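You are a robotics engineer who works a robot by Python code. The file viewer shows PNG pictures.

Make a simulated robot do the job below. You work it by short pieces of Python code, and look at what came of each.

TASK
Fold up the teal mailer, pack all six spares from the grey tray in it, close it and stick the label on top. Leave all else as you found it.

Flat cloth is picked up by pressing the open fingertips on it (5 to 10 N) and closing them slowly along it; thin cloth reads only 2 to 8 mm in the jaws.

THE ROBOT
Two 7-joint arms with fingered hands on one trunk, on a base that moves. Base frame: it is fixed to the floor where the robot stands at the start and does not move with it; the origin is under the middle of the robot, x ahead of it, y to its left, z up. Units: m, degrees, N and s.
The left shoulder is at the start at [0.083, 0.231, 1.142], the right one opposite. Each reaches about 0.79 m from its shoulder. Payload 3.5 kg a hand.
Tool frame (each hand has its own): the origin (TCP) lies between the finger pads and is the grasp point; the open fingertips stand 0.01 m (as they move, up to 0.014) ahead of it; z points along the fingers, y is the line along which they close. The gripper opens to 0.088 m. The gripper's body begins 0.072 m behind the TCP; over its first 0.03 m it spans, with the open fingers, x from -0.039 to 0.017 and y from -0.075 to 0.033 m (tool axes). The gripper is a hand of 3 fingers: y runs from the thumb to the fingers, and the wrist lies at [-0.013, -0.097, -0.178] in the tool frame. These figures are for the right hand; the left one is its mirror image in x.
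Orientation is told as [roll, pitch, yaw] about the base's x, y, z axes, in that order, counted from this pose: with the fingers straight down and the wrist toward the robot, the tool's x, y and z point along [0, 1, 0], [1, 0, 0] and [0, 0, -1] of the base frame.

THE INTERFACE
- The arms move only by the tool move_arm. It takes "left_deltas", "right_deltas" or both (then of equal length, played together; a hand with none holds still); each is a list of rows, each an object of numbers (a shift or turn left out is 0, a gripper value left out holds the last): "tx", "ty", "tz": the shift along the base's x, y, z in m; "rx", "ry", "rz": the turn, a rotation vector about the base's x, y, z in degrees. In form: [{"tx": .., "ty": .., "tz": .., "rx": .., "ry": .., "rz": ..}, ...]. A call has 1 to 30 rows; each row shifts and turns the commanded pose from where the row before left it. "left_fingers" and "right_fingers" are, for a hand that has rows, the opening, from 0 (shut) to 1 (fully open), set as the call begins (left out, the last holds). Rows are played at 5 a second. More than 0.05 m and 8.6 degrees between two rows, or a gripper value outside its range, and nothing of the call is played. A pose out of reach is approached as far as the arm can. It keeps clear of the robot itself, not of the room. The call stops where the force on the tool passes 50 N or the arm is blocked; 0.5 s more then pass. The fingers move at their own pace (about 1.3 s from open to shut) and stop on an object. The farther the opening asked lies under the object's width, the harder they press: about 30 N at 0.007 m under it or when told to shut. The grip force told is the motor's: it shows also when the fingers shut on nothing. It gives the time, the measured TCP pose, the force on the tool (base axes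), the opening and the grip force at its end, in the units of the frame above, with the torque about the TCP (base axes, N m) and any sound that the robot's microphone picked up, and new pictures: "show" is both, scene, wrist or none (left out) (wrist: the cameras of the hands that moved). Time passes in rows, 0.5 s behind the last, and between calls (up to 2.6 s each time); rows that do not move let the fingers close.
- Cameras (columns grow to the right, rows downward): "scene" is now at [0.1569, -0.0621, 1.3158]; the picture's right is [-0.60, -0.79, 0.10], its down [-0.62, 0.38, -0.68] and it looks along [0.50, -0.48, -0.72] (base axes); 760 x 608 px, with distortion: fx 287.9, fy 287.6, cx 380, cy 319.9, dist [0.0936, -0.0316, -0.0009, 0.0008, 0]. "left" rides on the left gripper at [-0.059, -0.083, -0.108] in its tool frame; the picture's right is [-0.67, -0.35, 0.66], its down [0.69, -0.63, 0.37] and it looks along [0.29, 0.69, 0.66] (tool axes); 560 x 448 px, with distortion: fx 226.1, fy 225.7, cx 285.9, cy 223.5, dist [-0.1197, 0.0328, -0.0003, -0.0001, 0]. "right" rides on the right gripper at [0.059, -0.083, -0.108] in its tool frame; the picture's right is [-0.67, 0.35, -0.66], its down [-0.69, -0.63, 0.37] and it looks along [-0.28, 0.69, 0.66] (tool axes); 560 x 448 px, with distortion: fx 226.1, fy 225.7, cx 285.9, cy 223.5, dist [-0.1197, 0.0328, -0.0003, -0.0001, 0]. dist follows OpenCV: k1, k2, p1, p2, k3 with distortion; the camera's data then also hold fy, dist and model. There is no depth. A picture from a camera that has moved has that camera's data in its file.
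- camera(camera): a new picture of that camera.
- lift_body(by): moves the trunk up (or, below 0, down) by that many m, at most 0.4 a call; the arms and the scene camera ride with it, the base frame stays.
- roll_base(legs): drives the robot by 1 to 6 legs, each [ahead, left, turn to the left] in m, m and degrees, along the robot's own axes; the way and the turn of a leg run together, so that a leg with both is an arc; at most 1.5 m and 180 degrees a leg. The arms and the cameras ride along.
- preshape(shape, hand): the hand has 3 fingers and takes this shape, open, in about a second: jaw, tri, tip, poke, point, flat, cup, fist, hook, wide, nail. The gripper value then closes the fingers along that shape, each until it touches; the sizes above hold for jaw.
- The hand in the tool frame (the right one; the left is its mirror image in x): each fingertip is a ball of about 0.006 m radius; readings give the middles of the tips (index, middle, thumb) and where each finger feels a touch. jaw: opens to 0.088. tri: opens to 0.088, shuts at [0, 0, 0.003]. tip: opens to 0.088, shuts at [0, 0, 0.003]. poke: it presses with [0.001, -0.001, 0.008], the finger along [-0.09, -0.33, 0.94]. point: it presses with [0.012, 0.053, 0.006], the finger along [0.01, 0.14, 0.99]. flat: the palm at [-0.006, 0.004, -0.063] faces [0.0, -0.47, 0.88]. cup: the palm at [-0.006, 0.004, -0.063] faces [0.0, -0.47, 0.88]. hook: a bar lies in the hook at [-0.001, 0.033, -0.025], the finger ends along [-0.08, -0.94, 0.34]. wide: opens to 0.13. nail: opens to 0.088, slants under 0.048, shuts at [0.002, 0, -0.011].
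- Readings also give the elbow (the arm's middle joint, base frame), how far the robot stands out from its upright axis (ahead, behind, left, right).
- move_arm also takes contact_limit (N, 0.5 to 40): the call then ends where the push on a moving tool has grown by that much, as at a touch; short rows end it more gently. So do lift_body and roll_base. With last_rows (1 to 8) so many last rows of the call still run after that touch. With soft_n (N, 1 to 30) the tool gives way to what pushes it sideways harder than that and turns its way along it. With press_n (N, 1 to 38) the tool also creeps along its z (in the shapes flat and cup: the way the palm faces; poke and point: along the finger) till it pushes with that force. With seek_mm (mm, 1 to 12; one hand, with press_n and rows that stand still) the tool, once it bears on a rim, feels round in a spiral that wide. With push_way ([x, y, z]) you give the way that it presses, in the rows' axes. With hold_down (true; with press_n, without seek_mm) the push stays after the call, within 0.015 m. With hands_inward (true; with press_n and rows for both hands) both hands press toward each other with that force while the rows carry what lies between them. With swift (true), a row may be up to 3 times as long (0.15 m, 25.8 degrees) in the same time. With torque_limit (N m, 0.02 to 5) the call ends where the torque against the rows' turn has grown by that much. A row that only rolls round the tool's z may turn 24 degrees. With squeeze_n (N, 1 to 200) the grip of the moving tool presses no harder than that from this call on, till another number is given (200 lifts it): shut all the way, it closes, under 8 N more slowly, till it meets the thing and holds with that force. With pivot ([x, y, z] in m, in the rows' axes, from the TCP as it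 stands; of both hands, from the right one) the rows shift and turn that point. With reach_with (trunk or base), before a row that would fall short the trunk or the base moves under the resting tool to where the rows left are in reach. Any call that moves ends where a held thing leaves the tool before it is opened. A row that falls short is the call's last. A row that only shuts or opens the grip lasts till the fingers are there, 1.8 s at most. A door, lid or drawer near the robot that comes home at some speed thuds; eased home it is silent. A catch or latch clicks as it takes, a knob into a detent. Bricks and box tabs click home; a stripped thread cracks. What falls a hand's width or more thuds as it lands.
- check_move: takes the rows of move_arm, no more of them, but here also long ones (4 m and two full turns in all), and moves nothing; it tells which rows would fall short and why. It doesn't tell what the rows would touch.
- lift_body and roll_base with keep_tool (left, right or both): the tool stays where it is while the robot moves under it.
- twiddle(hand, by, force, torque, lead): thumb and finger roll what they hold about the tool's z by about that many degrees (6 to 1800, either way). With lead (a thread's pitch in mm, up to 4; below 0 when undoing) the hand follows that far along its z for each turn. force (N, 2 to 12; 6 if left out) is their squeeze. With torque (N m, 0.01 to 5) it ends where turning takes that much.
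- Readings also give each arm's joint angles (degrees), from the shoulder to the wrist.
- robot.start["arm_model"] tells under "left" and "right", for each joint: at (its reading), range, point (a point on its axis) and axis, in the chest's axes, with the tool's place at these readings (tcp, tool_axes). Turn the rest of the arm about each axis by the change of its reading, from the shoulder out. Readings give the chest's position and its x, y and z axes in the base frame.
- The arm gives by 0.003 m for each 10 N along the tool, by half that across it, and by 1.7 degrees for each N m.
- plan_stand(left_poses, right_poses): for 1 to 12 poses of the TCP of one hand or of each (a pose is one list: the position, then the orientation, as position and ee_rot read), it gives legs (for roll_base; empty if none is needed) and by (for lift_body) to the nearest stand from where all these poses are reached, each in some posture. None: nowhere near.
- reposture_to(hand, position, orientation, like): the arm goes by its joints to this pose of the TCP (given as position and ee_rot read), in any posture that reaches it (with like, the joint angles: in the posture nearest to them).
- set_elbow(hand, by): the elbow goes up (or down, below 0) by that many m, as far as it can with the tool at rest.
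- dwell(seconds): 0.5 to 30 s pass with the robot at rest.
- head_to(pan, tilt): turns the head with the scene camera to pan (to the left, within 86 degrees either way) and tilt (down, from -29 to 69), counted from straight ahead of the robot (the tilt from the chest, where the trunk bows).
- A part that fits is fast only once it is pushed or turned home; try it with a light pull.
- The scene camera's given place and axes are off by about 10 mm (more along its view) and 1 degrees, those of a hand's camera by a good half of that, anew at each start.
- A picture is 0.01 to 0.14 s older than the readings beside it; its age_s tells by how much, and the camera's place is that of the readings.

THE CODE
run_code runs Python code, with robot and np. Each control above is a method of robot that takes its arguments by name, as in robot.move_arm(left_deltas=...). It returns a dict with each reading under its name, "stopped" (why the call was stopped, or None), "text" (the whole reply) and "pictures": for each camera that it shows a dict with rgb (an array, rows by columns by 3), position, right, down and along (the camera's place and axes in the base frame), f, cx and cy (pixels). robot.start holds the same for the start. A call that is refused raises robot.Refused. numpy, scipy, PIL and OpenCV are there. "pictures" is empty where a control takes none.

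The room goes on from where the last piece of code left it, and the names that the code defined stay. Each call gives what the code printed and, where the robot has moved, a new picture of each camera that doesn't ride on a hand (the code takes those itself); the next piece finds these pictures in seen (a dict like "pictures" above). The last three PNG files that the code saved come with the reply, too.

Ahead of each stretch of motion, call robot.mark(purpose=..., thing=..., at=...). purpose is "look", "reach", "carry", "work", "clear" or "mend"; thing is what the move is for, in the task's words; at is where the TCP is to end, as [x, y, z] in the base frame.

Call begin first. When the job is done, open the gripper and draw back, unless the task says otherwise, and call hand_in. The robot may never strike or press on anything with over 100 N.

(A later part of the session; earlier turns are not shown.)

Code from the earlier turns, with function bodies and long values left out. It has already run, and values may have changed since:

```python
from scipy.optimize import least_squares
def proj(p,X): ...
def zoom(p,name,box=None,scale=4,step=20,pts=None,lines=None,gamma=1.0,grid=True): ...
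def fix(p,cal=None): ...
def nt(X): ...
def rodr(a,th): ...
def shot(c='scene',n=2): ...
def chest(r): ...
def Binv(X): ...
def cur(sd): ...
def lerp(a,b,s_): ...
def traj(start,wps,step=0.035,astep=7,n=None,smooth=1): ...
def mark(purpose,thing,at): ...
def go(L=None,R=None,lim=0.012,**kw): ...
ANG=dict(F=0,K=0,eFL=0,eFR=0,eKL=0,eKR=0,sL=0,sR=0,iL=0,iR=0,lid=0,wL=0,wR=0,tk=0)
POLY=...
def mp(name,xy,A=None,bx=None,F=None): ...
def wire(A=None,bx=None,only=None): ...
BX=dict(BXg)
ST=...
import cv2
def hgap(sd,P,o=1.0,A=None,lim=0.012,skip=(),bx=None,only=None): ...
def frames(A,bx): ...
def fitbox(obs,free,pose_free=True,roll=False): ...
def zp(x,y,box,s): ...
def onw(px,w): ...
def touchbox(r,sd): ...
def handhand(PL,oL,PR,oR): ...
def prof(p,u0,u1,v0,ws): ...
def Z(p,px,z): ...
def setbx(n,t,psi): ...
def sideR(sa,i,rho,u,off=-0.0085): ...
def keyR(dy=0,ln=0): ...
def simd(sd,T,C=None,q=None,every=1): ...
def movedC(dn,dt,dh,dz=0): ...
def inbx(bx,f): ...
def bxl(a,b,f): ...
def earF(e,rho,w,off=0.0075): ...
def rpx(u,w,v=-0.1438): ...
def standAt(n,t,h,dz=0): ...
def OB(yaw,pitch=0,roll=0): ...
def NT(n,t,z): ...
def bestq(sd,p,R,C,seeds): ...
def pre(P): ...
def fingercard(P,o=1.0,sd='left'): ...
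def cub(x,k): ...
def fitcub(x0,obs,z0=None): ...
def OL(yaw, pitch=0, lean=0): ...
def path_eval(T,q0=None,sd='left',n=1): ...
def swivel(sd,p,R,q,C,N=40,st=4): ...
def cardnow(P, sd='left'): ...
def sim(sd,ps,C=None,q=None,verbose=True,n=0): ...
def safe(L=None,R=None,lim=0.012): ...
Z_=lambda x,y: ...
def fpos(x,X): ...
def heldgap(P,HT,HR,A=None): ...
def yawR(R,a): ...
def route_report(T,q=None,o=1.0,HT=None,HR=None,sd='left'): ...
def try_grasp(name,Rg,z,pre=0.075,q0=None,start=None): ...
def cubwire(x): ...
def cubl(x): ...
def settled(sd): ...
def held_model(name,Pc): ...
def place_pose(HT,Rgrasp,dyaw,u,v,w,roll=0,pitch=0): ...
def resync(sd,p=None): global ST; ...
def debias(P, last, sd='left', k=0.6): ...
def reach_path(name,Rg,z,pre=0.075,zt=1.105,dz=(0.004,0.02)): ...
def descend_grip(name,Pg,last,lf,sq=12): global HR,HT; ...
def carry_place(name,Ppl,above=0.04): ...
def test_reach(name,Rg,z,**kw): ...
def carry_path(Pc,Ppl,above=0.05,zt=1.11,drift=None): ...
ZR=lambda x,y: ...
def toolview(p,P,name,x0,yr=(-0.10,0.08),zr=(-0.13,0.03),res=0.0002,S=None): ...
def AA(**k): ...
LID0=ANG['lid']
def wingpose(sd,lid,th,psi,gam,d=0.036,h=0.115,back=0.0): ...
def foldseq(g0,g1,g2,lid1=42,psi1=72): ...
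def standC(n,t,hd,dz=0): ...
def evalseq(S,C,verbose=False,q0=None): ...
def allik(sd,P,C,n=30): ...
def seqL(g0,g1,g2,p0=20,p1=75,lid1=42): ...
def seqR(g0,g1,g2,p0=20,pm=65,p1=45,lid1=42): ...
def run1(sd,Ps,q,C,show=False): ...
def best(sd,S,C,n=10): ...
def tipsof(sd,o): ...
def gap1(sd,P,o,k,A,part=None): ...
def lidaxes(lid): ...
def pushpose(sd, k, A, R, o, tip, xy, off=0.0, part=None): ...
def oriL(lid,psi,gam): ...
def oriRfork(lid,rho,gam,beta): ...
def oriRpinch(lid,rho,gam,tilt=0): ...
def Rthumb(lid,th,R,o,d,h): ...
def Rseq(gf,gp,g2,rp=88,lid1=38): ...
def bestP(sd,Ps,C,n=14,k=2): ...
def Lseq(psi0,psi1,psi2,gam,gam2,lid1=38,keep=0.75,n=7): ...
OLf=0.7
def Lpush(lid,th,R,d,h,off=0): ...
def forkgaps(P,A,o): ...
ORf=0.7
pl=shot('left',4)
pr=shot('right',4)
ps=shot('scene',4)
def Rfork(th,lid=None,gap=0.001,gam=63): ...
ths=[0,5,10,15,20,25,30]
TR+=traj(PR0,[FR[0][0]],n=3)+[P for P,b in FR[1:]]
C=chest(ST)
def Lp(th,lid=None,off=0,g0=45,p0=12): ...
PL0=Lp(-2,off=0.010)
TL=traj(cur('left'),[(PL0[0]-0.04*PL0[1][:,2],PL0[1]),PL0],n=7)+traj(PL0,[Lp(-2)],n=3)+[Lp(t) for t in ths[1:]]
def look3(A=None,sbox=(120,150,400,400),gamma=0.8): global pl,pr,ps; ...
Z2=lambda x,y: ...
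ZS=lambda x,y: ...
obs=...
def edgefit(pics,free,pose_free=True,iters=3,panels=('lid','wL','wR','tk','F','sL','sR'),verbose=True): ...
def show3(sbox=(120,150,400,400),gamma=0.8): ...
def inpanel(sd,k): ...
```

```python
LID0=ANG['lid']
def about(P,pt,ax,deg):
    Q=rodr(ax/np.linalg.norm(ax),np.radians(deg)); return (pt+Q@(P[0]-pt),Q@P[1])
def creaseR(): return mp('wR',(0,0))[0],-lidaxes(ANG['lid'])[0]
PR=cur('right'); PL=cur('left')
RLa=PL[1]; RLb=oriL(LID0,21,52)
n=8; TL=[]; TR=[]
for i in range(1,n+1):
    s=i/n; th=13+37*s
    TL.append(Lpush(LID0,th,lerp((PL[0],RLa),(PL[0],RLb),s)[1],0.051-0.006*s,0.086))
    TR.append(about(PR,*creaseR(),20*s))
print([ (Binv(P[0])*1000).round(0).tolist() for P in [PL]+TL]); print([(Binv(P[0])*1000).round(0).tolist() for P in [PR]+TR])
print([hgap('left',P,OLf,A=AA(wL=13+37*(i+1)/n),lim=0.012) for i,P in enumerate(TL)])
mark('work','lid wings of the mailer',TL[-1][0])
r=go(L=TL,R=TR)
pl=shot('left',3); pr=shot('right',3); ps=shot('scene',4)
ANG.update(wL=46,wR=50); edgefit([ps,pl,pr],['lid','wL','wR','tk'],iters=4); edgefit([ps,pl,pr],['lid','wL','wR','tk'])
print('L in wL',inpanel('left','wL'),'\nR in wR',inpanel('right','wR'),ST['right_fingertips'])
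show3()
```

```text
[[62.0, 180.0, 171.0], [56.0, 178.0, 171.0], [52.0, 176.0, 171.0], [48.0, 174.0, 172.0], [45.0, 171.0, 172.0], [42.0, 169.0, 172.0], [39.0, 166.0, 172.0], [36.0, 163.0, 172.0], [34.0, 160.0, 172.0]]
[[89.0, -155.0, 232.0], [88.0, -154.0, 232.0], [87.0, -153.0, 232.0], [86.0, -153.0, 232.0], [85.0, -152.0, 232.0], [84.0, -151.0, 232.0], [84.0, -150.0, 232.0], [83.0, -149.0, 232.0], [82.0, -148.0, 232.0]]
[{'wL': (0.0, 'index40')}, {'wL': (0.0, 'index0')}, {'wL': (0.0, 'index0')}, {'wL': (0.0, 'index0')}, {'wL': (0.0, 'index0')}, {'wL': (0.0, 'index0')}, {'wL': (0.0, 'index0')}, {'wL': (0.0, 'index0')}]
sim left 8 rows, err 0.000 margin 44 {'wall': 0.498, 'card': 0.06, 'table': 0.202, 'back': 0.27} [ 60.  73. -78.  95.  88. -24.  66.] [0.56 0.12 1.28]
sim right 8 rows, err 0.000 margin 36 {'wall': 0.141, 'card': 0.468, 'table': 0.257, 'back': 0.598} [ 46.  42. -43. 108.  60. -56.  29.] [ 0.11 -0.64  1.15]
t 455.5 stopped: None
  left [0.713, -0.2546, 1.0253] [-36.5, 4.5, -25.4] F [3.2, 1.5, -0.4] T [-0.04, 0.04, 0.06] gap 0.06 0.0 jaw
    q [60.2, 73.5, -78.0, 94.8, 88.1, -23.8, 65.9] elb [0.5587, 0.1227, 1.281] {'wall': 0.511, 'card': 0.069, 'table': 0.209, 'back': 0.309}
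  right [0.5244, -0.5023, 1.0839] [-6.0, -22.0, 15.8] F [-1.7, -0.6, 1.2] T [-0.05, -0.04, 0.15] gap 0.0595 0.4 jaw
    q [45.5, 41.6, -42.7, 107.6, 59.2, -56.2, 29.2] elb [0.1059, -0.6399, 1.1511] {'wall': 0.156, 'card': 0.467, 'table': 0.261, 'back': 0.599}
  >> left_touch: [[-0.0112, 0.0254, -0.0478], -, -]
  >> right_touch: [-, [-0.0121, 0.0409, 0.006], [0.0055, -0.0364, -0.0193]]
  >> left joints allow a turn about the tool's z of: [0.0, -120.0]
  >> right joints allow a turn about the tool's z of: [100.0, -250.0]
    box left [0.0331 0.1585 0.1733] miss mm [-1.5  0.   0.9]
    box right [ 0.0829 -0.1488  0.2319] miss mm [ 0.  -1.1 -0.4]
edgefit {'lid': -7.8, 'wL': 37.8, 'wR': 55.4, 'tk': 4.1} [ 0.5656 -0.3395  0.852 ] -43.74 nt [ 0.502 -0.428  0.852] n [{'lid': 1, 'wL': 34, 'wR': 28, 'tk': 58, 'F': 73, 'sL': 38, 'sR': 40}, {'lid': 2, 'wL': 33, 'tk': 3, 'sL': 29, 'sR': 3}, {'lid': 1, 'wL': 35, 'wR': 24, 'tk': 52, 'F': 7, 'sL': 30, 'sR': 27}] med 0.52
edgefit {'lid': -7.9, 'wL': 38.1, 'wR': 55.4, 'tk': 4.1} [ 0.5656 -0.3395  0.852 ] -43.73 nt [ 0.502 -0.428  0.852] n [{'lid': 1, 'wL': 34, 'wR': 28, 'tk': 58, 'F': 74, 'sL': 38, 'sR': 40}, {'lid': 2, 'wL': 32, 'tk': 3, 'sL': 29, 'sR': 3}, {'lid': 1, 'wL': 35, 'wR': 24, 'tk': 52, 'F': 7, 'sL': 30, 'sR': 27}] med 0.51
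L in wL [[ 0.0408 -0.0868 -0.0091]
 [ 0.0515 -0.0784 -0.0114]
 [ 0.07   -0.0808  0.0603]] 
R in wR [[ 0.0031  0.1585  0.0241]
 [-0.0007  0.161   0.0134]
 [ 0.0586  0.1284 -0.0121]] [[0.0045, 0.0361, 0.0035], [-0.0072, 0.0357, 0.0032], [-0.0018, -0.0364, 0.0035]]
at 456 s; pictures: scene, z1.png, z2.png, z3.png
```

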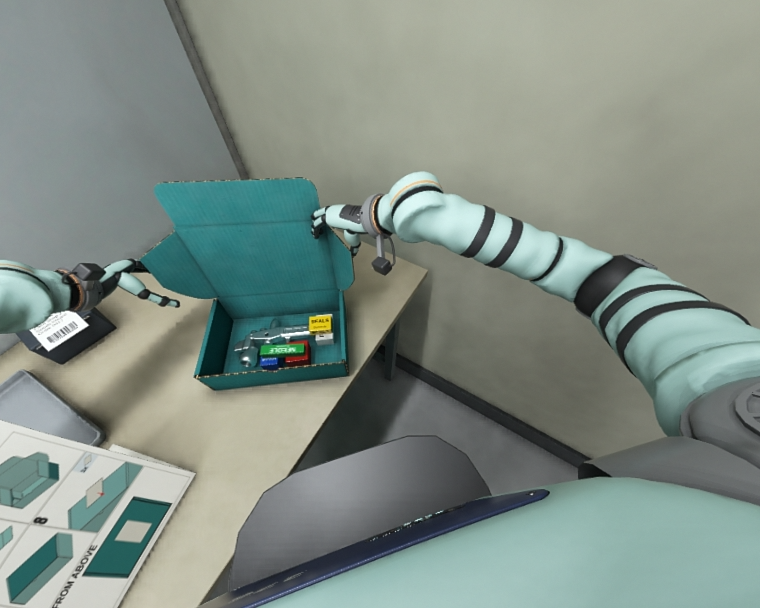

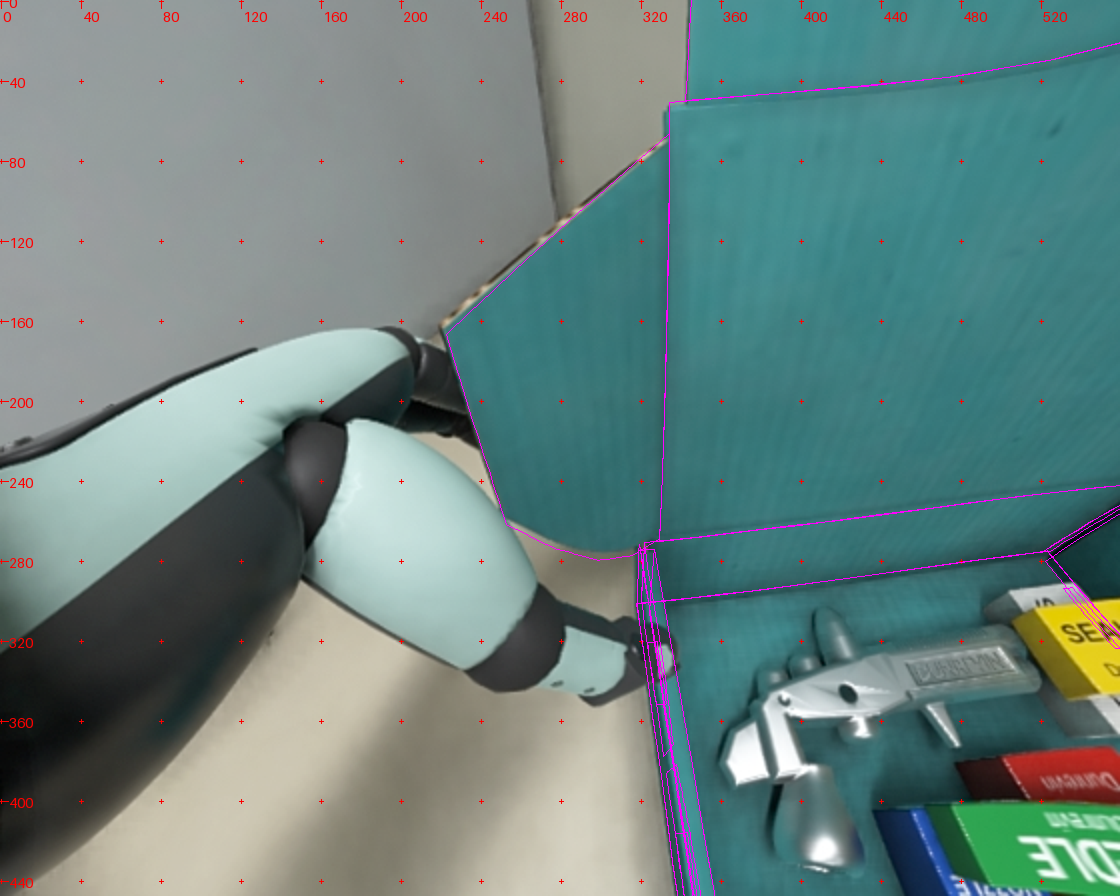

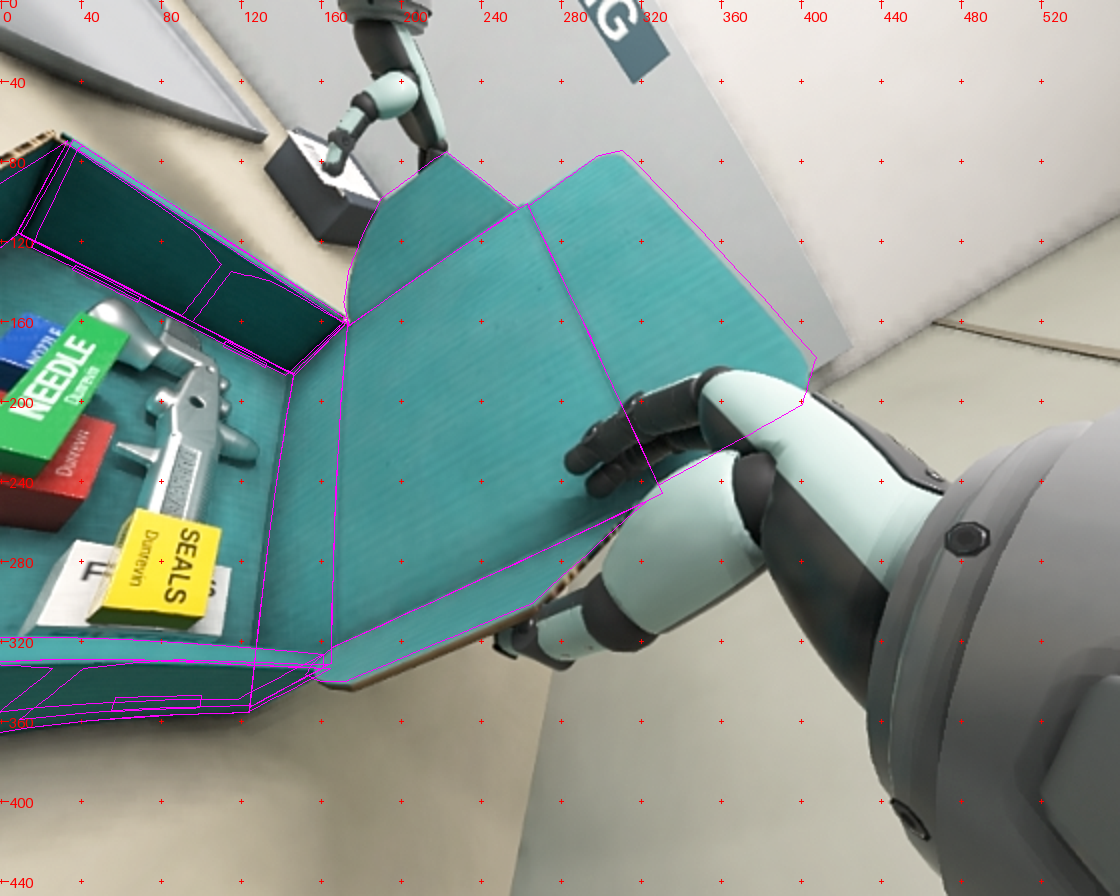

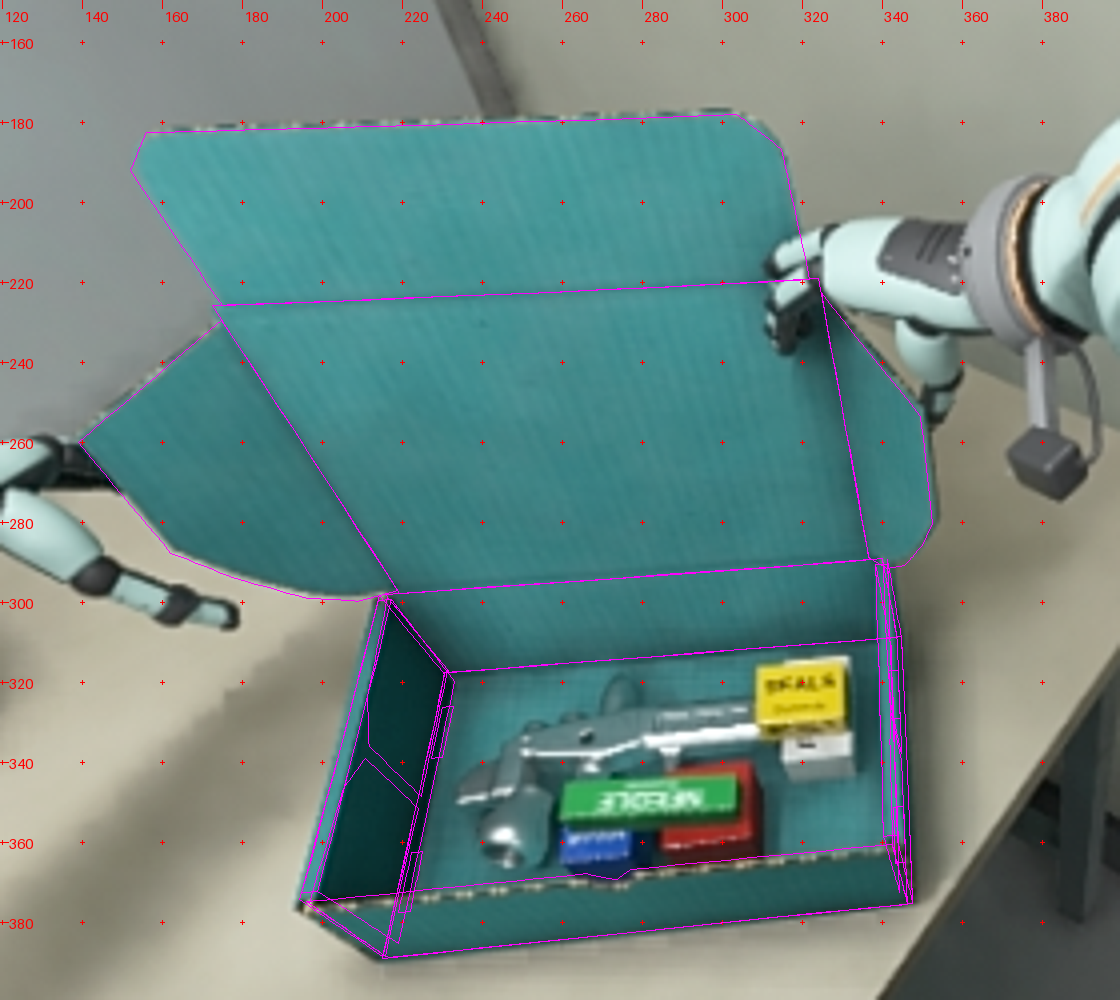

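```python
LID0=ANG['lid']=-7.0; ANG['tk']=1.5
PR=cur('right'); PL=cur('left'); RLb=oriL(LID0,27,63); RRb=oriRpinch(LID0,91,55)
n=11; TL=[]; TR=[]; As=[]
for i in range(1,n+1):
    s=i/n; tL=39+61*s; tR=55+45*s; A=AA(wL=tL,wR=tR); As.append(A)
    TL.append(Lpush(LID0,tL,lerp(PL,(PL[0],RLb),s)[1],0.041+0.002*s,0.087))
    TR.append(pushpose('right','wR',A,lerp(PR,(PR[0],RRb),s)[1],ORf,'thumb',(0.0586-0.007*s,0.128-0.016*s),part='thumb'))
for a,b_,A in zip(TL,TR,As): print((Binv(a[0])*1000).round(0),hgap('left',a,OLf,A=A,lim=0.02),(Binv(b_[0])*1000).round(0),hgap('right',b_,ORf,A=A,lim=0.02))
print((Binv(PL[0])*1000).round(0),(Binv(PR[0])*1000).round(0))
safe(TL,TR)
```

```text
[ 43. 161. 174.] {'wL': (0.0, 'index0')} [  79. -142.  228.] {'lid': (1.5, 'middle0'), 'tk': (6.4, 'middle20'), 'wR': (0.1, 'thumb25')}
[ 40. 158. 174.] {'wL': (0.0, 'index0')} [  75. -138.  226.] {'lid': (6.0, 'middle0'), 'tk': (12.1, 'middle20'), 'wR': (0.1, 'thumb25')}
[ 37. 155. 175.] {'wL': (0.0, 'index0')} [  72. -134.  223.] {'lid': (10.5, 'middle0'), 'tk': (17.7, 'middle25'), 'wR': (0.0, 'thumb25')}
[ 34. 151. 175.] {'wL': (0.0, 'index0')} [  68. -130.  221.] {'lid': (14.8, 'middle0'), 'wR': (0.1, 'thumb30')}
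[ 31. 148. 176.] {'wL': (0.0, 'index0')} [  65. -126.  219.] {'lid': (18.8, 'middle0'), 'wR': (0.1, 'thumb30')}
[ 29. 144. 176.] {'wL': (0.0, 'index0')} [  63. -122.  216.] {'wR': (0.0, 'thumb30')}
[ 27. 140. 177.] {'wL': (0.0, 'index0')} [  60. -118.  213.] {'wR': (0.1, 'thumb35')}
[ 26. 135. 177.] {'wL': (0.0, 'index0')} [  57. -114.  210.] {'wR': (0.1, 'thumb35')}
[ 25. 131. 178.] {'wL': (0.0, 'index0')} [  55. -110.  208.] {'wR': (0.0, 'thumb35')}
[ 24. 126. 178.] {'wL': (0.0, 'index0')} [  53. -105.  205.] {'wR': (0.1, 'thumb40')}
[ 24. 121. 178.] {'wL': (0.0, 'index0')} [  52. -101.  202.] {'wR': (0.1, 'thumb40')}
[ 48. 163. 173.] [  83. -146.  232.]
sim left 11 rows, err 0.000 margin 35 {'wall': 0.491, 'card': 0.07, 'table': 0.208, 'back': 0.315} [ 63.  70. -77. 109.  64. -54. 110.] [0.57 0.1  1.28]
sim right 11 rows, err 0.000 margin 37 {'wall': 0.152, 'card': 0.387, 'table': 0.238, 'back': 0.572} [ 60.  36. -59. 103.  65. -67.   7.] [ 0.17 -0.62  1.19]
at 456 s; pictures: scene
```

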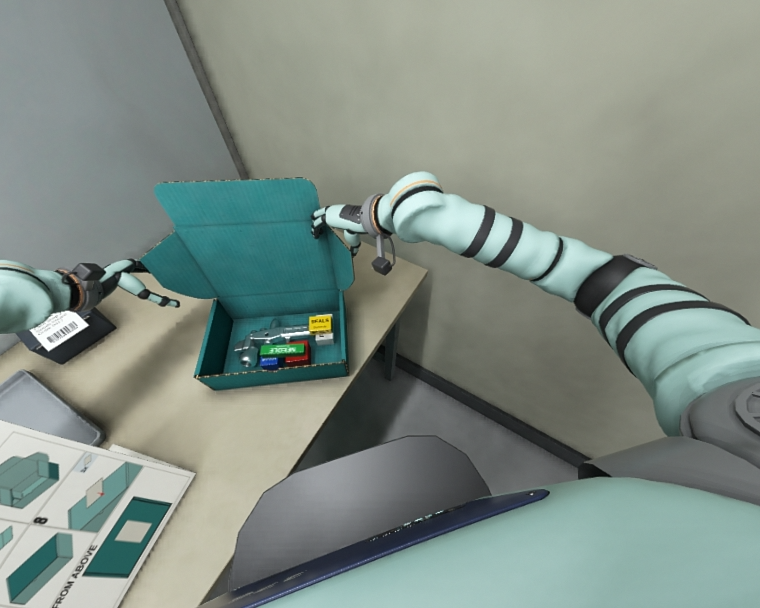

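```python
mark('work','lid wings of the mailer',TL[-1][0])
r=go(L=TL,R=TR)
pl=shot('left',3); pr=shot('right',3); ps=shot('scene',4)
ANG.update(wL=97,wR=100); edgefit([ps,pl,pr],['lid','wL','wR','tk'],iters=4); edgefit([ps,pl,pr],['lid','wL','wR','tk'])
print('L in wL',inpanel('left','wL'),'\nR in wR',inpanel('right','wR'),ST['right_fingertips'])
show3()
```

```text
sim left 11 rows, err 0.000 margin 35 {'wall': 0.491, 'card': 0.07, 'table': 0.208, 'back': 0.315} [ 63.  70. -77. 109.  64. -54. 110.] [0.57 0.1  1.28]
sim right 11 rows, err 0.000 margin 37 {'wall': 0.152, 'card': 0.387, 'table': 0.238, 'back': 0.572} [ 60.  36. -59. 103.  65. -67.   7.] [ 0.17 -0.62  1.19]
t 457.3 stopped: stopped in row 7 (right hand): the held thing left the tool; the commanded pose is now the measured one
  left [0.6925, -0.2525, 1.0263] [-30.2, 5.4, -21.0] F [4.0, 0.5, -0.5] T [0.01, -0.01, 0.08] gap 0.0579 0.1 jaw
    q [60.4, 74.5, -76.2, 103.6, 68.9, -36.4, 92.7] elb [0.5568, 0.1247, 1.2878] {'wall': 0.511, 'card': 0.078, 'table': 0.214, 'back': 0.334}
  right [0.5254, -0.4759, 1.0711] [-17.8, -14.0, 31.4] F [0.1, -0.8, -0.3] T [0.01, 0.0, 0.06] gap 0.0633 0.1 jaw
    q [51.7, 40.6, -50.2, 107.3, 62.4, -60.1, 18.5] elb [0.134, -0.6407, 1.1672] {'wall': 0.151, 'card': 0.431, 'table': 0.251, 'back': 0.589}
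  >> left_touch: [[-0.006, 0.0308, 0.0038], -, -]
  >> right_touch: [-, -, [0.0045, -0.0368, -0.0268]]
  >> left joints allow a turn about the tool's z of: [10.0, -110.0]
  >> right joints allow a turn about the tool's z of: [100.0, -250.0]
  >> stopped in row 7 (right hand): the held thing left the tool; the commanded pose is now the measured one
    box left [0.0315 0.1506 0.1743] miss mm [25.9 15.7 -3.7]
    box right [ 0.0652 -0.1263  0.2191] miss mm [ -7.8 -27.5  17.4]
edgefit {'lid': -4.1, 'wL': 65.3, 'wR': 83.2, 'tk': 93.3} [ 0.5648 -0.3386  0.852 ] -43.39 nt [ 0.501 -0.427  0.852] n [{'wL': 21, 'tk': 6, 'F': 74, 'sL': 38, 'sR': 38}, {'lid': 3, 'wL': 9, 'tk': 2, 'sL': 19}, {'lid': 19, 'wL': 31, 'F': 29, 'sL': 31, 'sR': 26}] med 0.5
edgefit {'lid': -1.5, 'wL': 56.9, 'wR': 71.5, 'tk': 89.7} [ 0.5648 -0.3387  0.852 ] -43.51 nt [ 0.501 -0.427  0.852] n [{'lid': 2, 'wL': 24, 'wR': 4, 'tk': 9, 'F': 74, 'sL': 38, 'sR': 38}, {'lid': 2, 'wL': 20, 'tk': 1, 'sL': 19}, {'lid': 21, 'wL': 33, 'wR': 1, 'F': 29, 'sL': 31, 'sR': 26}] med 0.5
L in wL [[ 0.0358 -0.0884 -0.0083]
 [ 0.0459 -0.0812 -0.0151]
 [ 0.0807 -0.0915  0.0494]] 
R in wR [[ 0.0091  0.1398  0.0456]
 [-0.0024  0.1443  0.0386]
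 [ 0.046   0.1243 -0.0184]] [[0.0047, 0.0352, 0.0038], [-0.0094, 0.0368, 0.0041], [-0.0004, -0.0401, 0.0021]]
at 457 s; pictures: scene, z1.png, z2.png, z3.png
```

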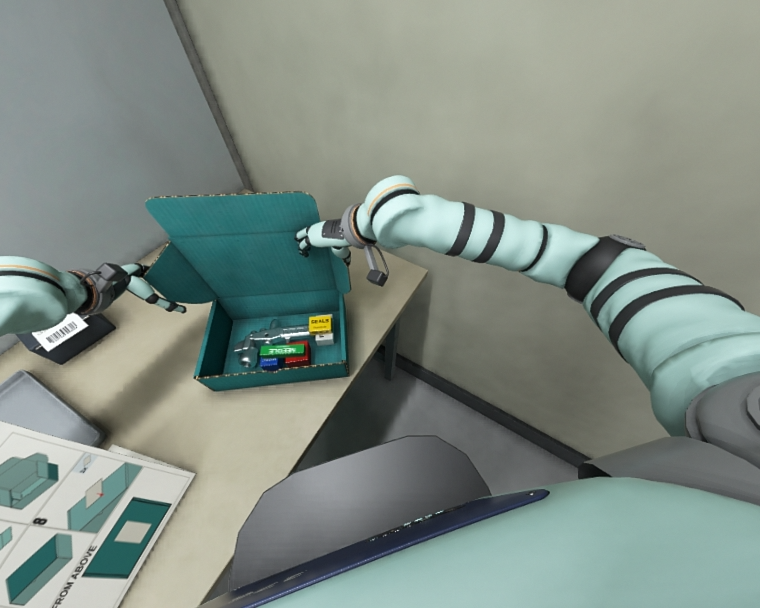

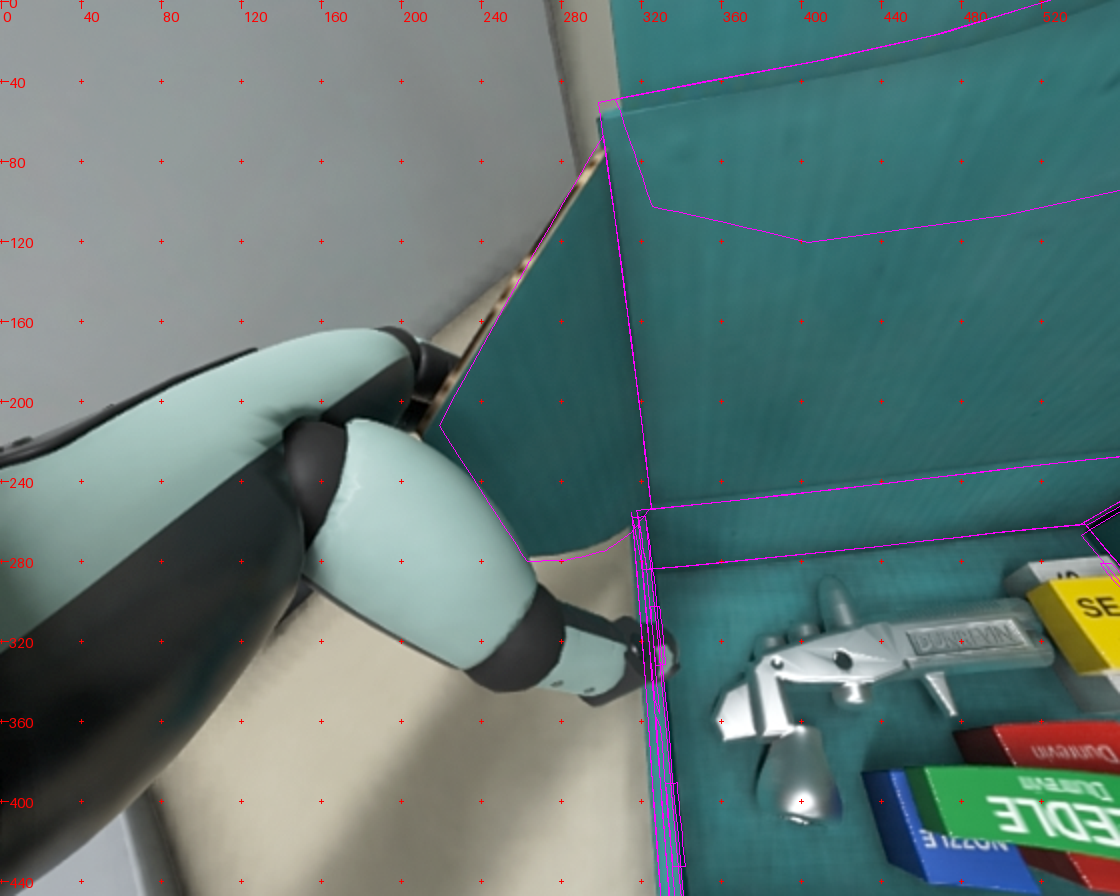

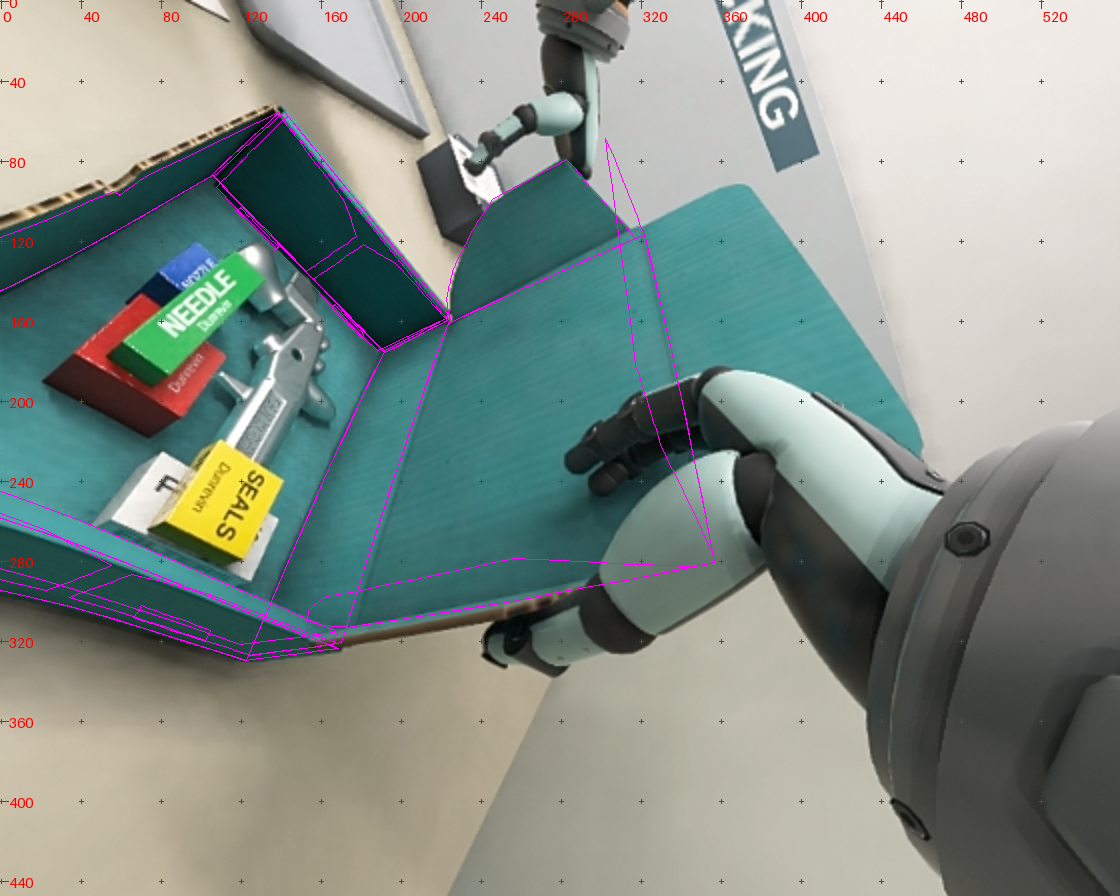

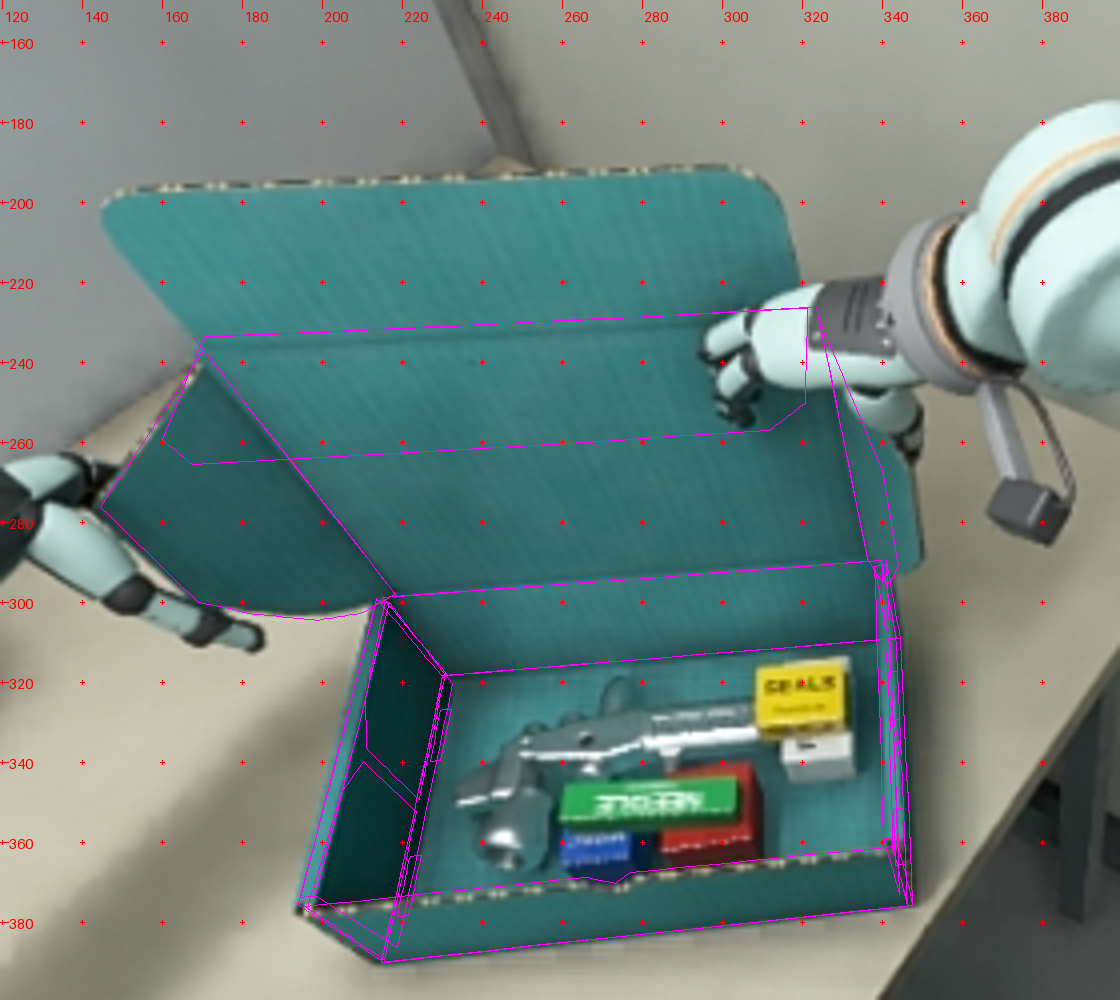

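```python
ANG.update(lid=2,wL=54,wR=59,tk=2); edgefit([ps,pl,pr],['lid','wL','wR','tk'],iters=4); edgefit([ps,pl,pr],['lid','wL','wR','tk'])
print('L in wL',inpanel('left','wL'),'\nR in wR',inpanel('right','wR'))
show3()
```

```text
edgefit {'lid': 1.4, 'wL': 48.1, 'wR': 62.0, 'tk': -2.3} [ 0.5648 -0.3388  0.852 ] -43.5 nt [ 0.501 -0.427  0.852] n [{'lid': 2, 'wL': 22, 'wR': 21, 'tk': 56, 'F': 73, 'sL': 37, 'sR': 38}, {'lid': 2, 'wL': 24, 'tk': 3, 'sL': 19}, {'lid': 24, 'wL': 34, 'wR': 15, 'tk': 51, 'F': 29, 'sL': 30, 'sR': 26}] med 0.53
edgefit {'lid': 1.1, 'wL': 47.5, 'wR': 62.4, 'tk': -1.4} [ 0.5647 -0.3387  0.852 ] -43.31 nt [ 0.501 -0.427  0.852] n [{'lid': 2, 'wL': 19, 'wR': 21, 'tk': 56, 'F': 74, 'sL': 38, 'sR': 38}, {'lid': 2, 'wL': 11, 'tk': 3, 'sL': 19}, {'lid': 24, 'wL': 33, 'wR': 14, 'tk': 51, 'F': 29, 'sL': 31, 'sR': 26}] med 0.51
L in wL [[ 0.0332 -0.0894 -0.0053]
 [ 0.0444 -0.0825 -0.0102]
 [ 0.0681 -0.0957  0.0587]] 
R in wR [[-0.0035  0.1407  0.0435]
 [-0.0139  0.1446  0.0347]
 [ 0.0439  0.1259 -0.0134]]
at 457 s; pictures: z1.png, z2.png, z3.png
```

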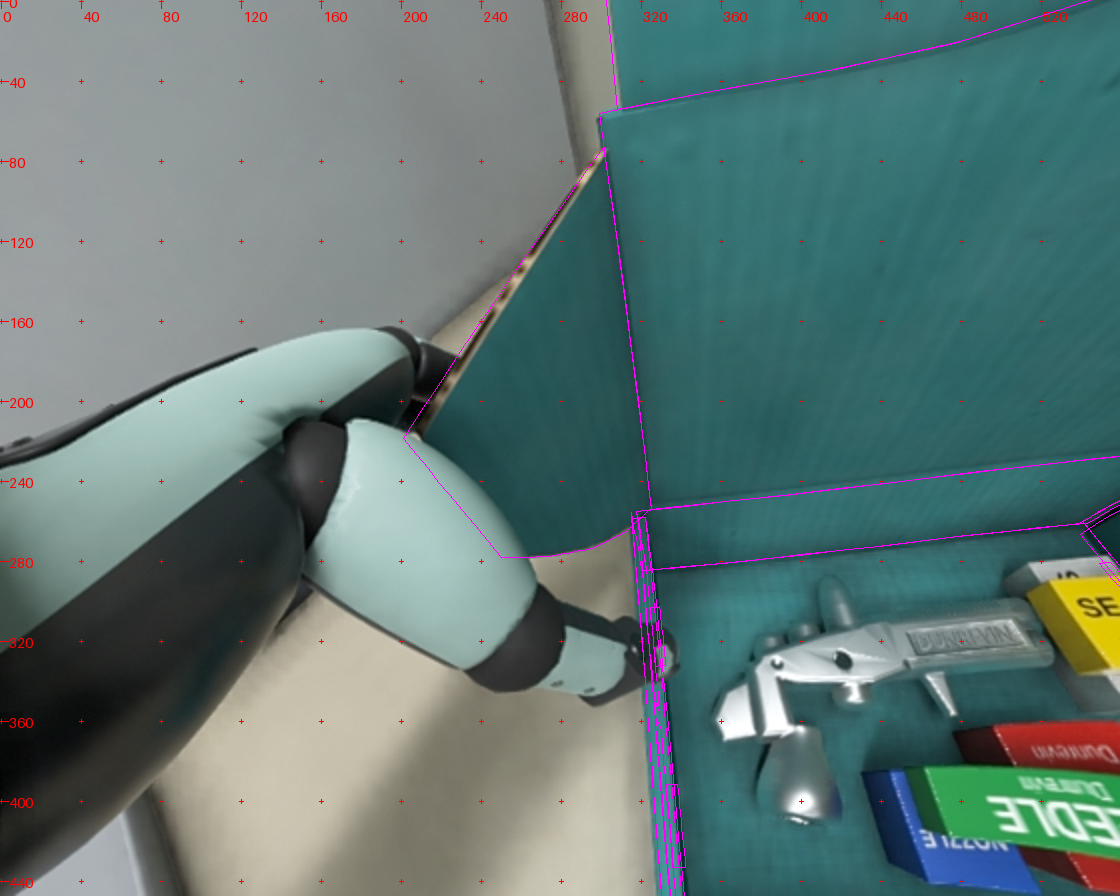

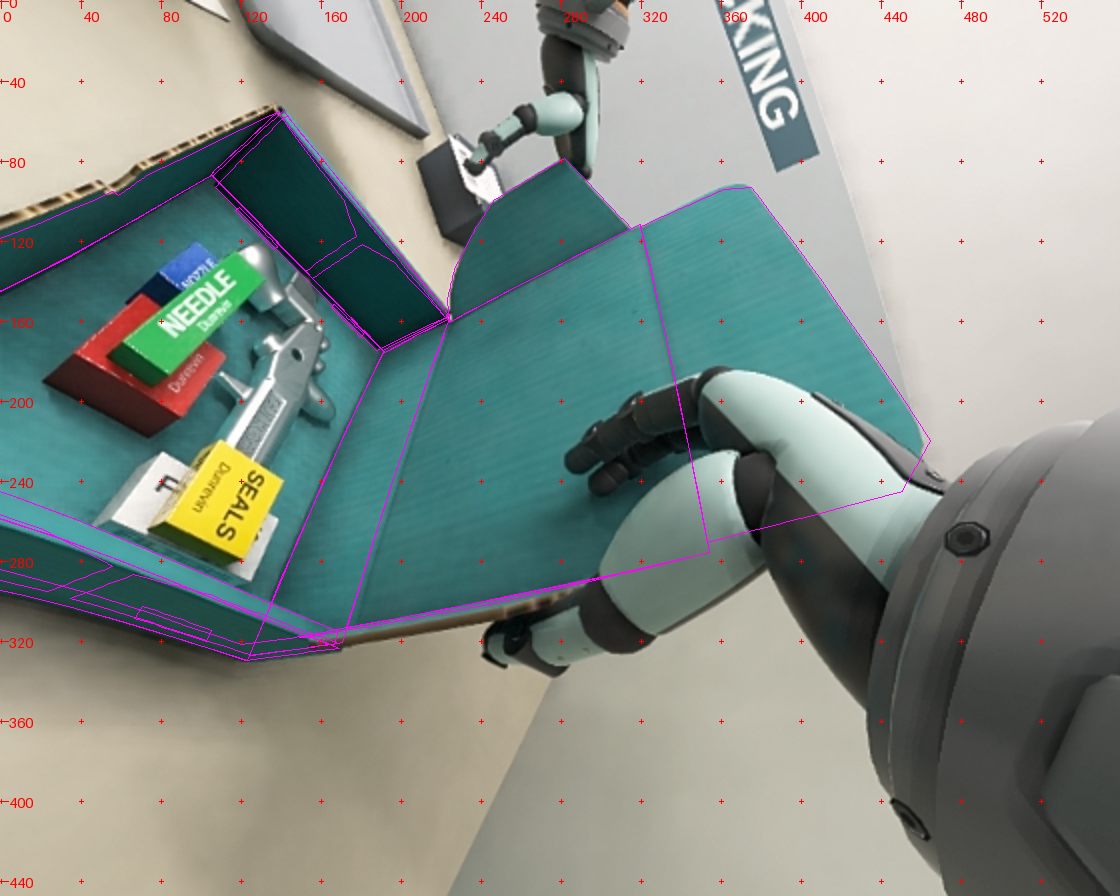

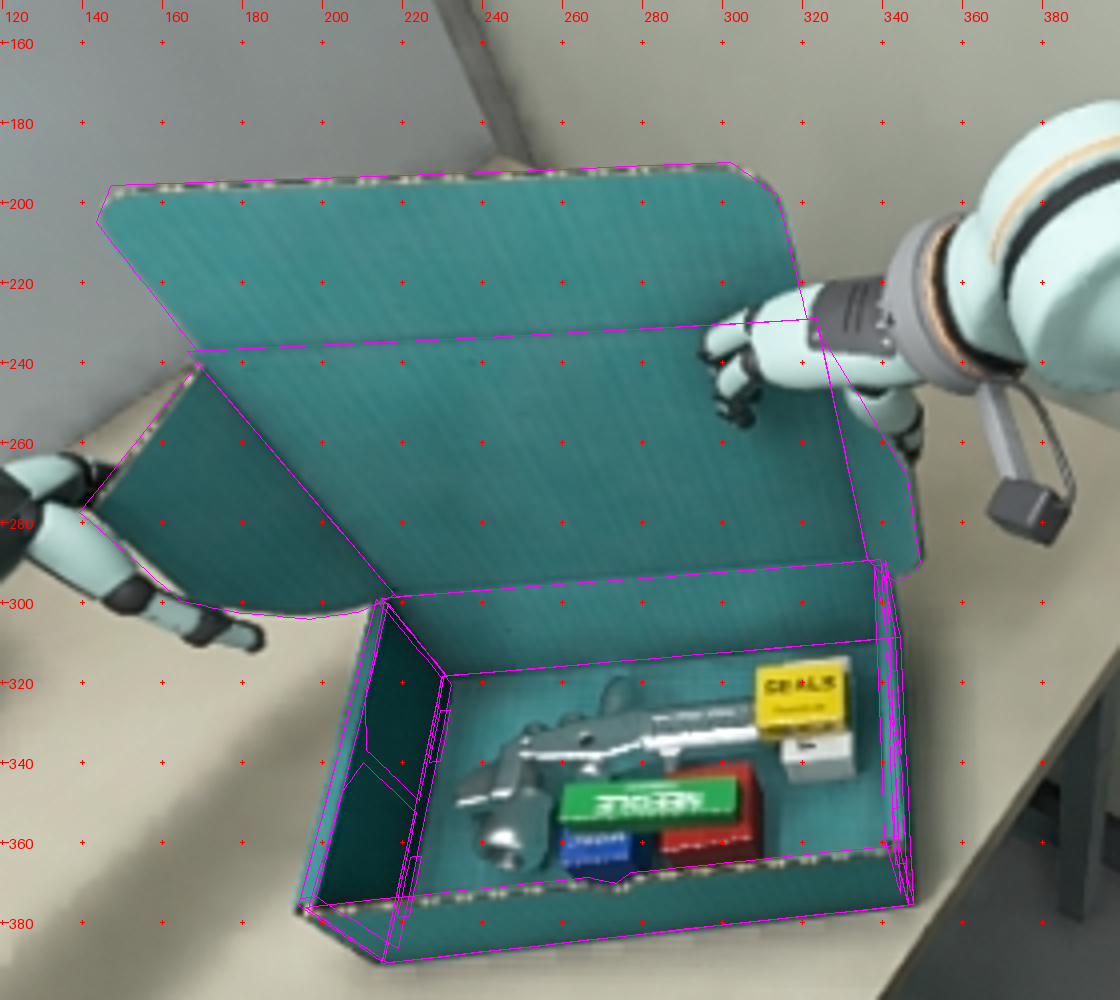

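```python
ANG.update(wL=52,wR=61,tk=0); LID0=ANG['lid']=1.0
PR=cur('right'); PL=cur('left'); RLb=oriL(LID0,27,63)
for tilt in (-12,12):
    Rt=oriRpinch(LID0,93,55,tilt); P=pushpose('right','wR',AA(wR=100),Rt,ORf,'thumb',(0.046,0.116),part='thumb'); print(tilt,hgap('right',P,ORf,A=AA(wR=100),lim=0.02),Binv(P[0]+Rt@[0,0,-0.1]).round(3))
print('L',inpanel('left','wL')[0],'R',inpanel('right','wR')[2])
```

```text
-12 {'wR': (0.0, 'thumb0')} [-0.02  -0.115  0.284]
12 {'wR': (0.1, 'thumb40')} [-0.012 -0.089  0.272]
L [ 0.0328 -0.0894 -0.0078] R [ 0.0444  0.1259 -0.0122]
at 457 s; pictures: none, as the robot has not moved
```

```python
RRb=oriRpinch(LID0,93,55,-12)
n=10; TL=[]; TR=[]; As=[]
for i in range(1,n+1):
    s=i/n; tL=53+48*s; tR=61+39*s; A=AA(wL=tL,wR=tR); As.append(A)
    TL.append(Lpush(LID0,tL,lerp(PL,(PL[0],RLb),s)[1],0.033+0.004*s,0.089))
    TR.append(pushpose('right','wR',A,lerp(PR,(PR[0],RRb),s)[1],ORf,'thumb',(0.0444+0.002*s,0.126-0.010*s),part='thumb'))
print((Binv(PL[0])*1000).round(0),(Binv(PR[0])*1000).round(0))
for a,b_,A in zip(TL,TR,As): print((Binv(a[0])*1000).round(0),hgap('left',a,OLf,A=A,lim=0.015),(Binv(b_[0])*1000).round(0),hgap('right',b_,ORf,A=A,lim=0.015))
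mark('work','lid wings of the mailer',TL[-1][0])
r=go(L=TL,R=TR)
pl=shot('left',3); pr=shot('right',3); ps=shot('scene',4)
ANG.update(wL=97,wR=98,lid=2); edgefit([ps,pl,pr],['lid','wL','wR'],iters=4); edgefit([ps,pl,pr],['lid','wL','wR'])
print('L in wL',inpanel('left','wL'),'\nR in wR',inpanel('right','wR'),ST['right_fingertips'])
show3()
```

```text
[ 34. 150. 174.] [  65. -127.  219.]
[ 30. 148. 174.] {'wL': (0.0, 'index0')} [  63. -130.  217.] {'lid': (2.7, 'middle0'), 'tk': (10.6, 'middle30'), 'wR': (0.1, 'thumb30')}
[ 28. 146. 173.] {'wL': (0.0, 'index0')} [  59. -128.  216.] {'lid': (7.5, 'middle0'), 'wR': (0.1, 'thumb30')}
[ 26. 143. 173.] {'wL': (0.0, 'index0')} [  56. -125.  215.] {'lid': (12.3, 'middle0'), 'wR': (0.0, 'thumb30')}
[ 24. 141. 172.] {'wL': (0.0, 'index0')} [  52. -121.  214.] {'wR': (0.0, 'thumb30')}
[ 22. 138. 172.] {'wL': (0.0, 'index0')} [  49. -117.  212.] {'wR': (0.1, 'thumb30')}
[ 21. 135. 171.] {'wL': (0.0, 'index0')} [  46. -113.  211.] {'wR': (0.1, 'thumb35')}
[ 19. 132. 171.] {'wL': (0.0, 'index0')} [  44. -109.  210.] {'wR': (0.1, 'thumb35')}
[ 18. 129. 171.] {'wL': (0.0, 'index0')} [  42. -105.  208.] {'wR': (0.1, 'thumb35')}
[ 17. 125. 170.] {'wL': (0.0, 'index0')} [  40. -100.  207.] {'wR': (0.0, 'thumb35')}
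[ 17. 122. 170.] {'wL': (0.0, 'index0')} [ 38. -97. 205.] {'wR': (0.0, 'thumb0')}
sim left 10 rows, err 0.000 margin 30 {'wall': 0.507, 'card': 0.067, 'table': 0.205, 'back': 0.34} [ 53.  72. -70. 114.  47. -52. 119.] [0.56 0.13 1.26]
sim right 10 rows, err 0.000 margin 33 {'wall': 0.149, 'card': 0.382, 'table': 0.225, 'back': 0.594} [ 51.  38. -56. 111.  50. -54.   2.] [ 0.14 -0.63  1.16]
t 459.8 stopped: None
  left [0.6611, -0.2622, 1.0233] [-27.8, -1.4, -16.4] F [3.5, 1.5, 0.0] T [-0.05, -0.01, 0.15] gap 0.0599 0.0 jaw
    q [52.8, 72.3, -69.4, 114.7, 46.5, -51.5, 118.3] elb [0.5533, 0.1322, 1.2618] {'wall': 0.51, 'card': 0.07, 'table': 0.209, 'back': 0.38}
  right [0.5257, -0.4357, 1.0562] [-37.0, -9.5, 50.2] F [-2.1, -1.5, 1.8] T [-0.06, 0.05, -0.02] gap 0.0632 0.0 jaw
    q [50.6, 37.9, -56.4, 111.3, 49.1, -55.2, 3.7] elb [0.1383, -0.6275, 1.1568] {'wall': 0.161, 'card': 0.378, 'table': 0.226, 'back': 0.597}
  >> left_touch: [[-0.0084, 0.0347, 0.0056], -, -]
  >> right_touch: [-, -, [-0.001, -0.0344, 0.0036]]
  >> left joints allow a turn about the tool's z of: [350.0, -60.0]
  >> right joints allow a turn about the tool's z of: [80.0, -290.0]
    box left [0.0176 0.1218 0.1713] miss mm [ 0.5 -0.5  1.6]
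    box right [ 0.0381 -0.0973  0.2042] miss mm [-0.8 -0.3 -0.9]
edgefit {'lid': 5.6, 'wL': 99.7, 'wR': 97.6} [ 0.5628 -0.3379  0.852 ] -43.73 nt [ 0.499 -0.426  0.852] n [{'lid': 14, 'wL': 24, 'tk': 58, 'F': 72, 'sL': 32, 'sR': 42}, {'lid': 4, 'wL': 16, 'tk': 4, 'sL': 15}, {'lid': 31, 'wL': 33, 'tk': 24, 'F': 34, 'sL': 31, 'sR': 24}] med 0.51
edgefit {'lid': 5.6, 'wL': 99.7, 'wR': 89.5} [ 0.5628 -0.338   0.852 ] -43.74 nt [ 0.499 -0.426  0.852] n [{'lid': 14, 'wL': 24, 'tk': 58, 'F': 72, 'sL': 33, 'sR': 42}, {'lid': 4, 'wL': 16, 'tk': 4, 'sL': 15}, {'lid': 31, 'wL': 33, 'tk': 25, 'F': 34, 'sL': 31, 'sR': 24}] med 0.51
L in wL [[ 0.0289 -0.0918 -0.0067]
 [ 0.0326 -0.0874 -0.0189]
 [ 0.0997 -0.0964  0.0111]] 
R in wR [[ 0.0418  0.1268  0.0716]
 [ 0.0296  0.1339  0.0725]
 [ 0.0344  0.1187 -0.0028]] [[0.0047, 0.0352, 0.0038], [-0.0094, 0.0368, 0.0041], [-0.0014, -0.0397, 0.0018]]
at 460 s; pictures: scene, z1.png, z2.png, z3.png
```

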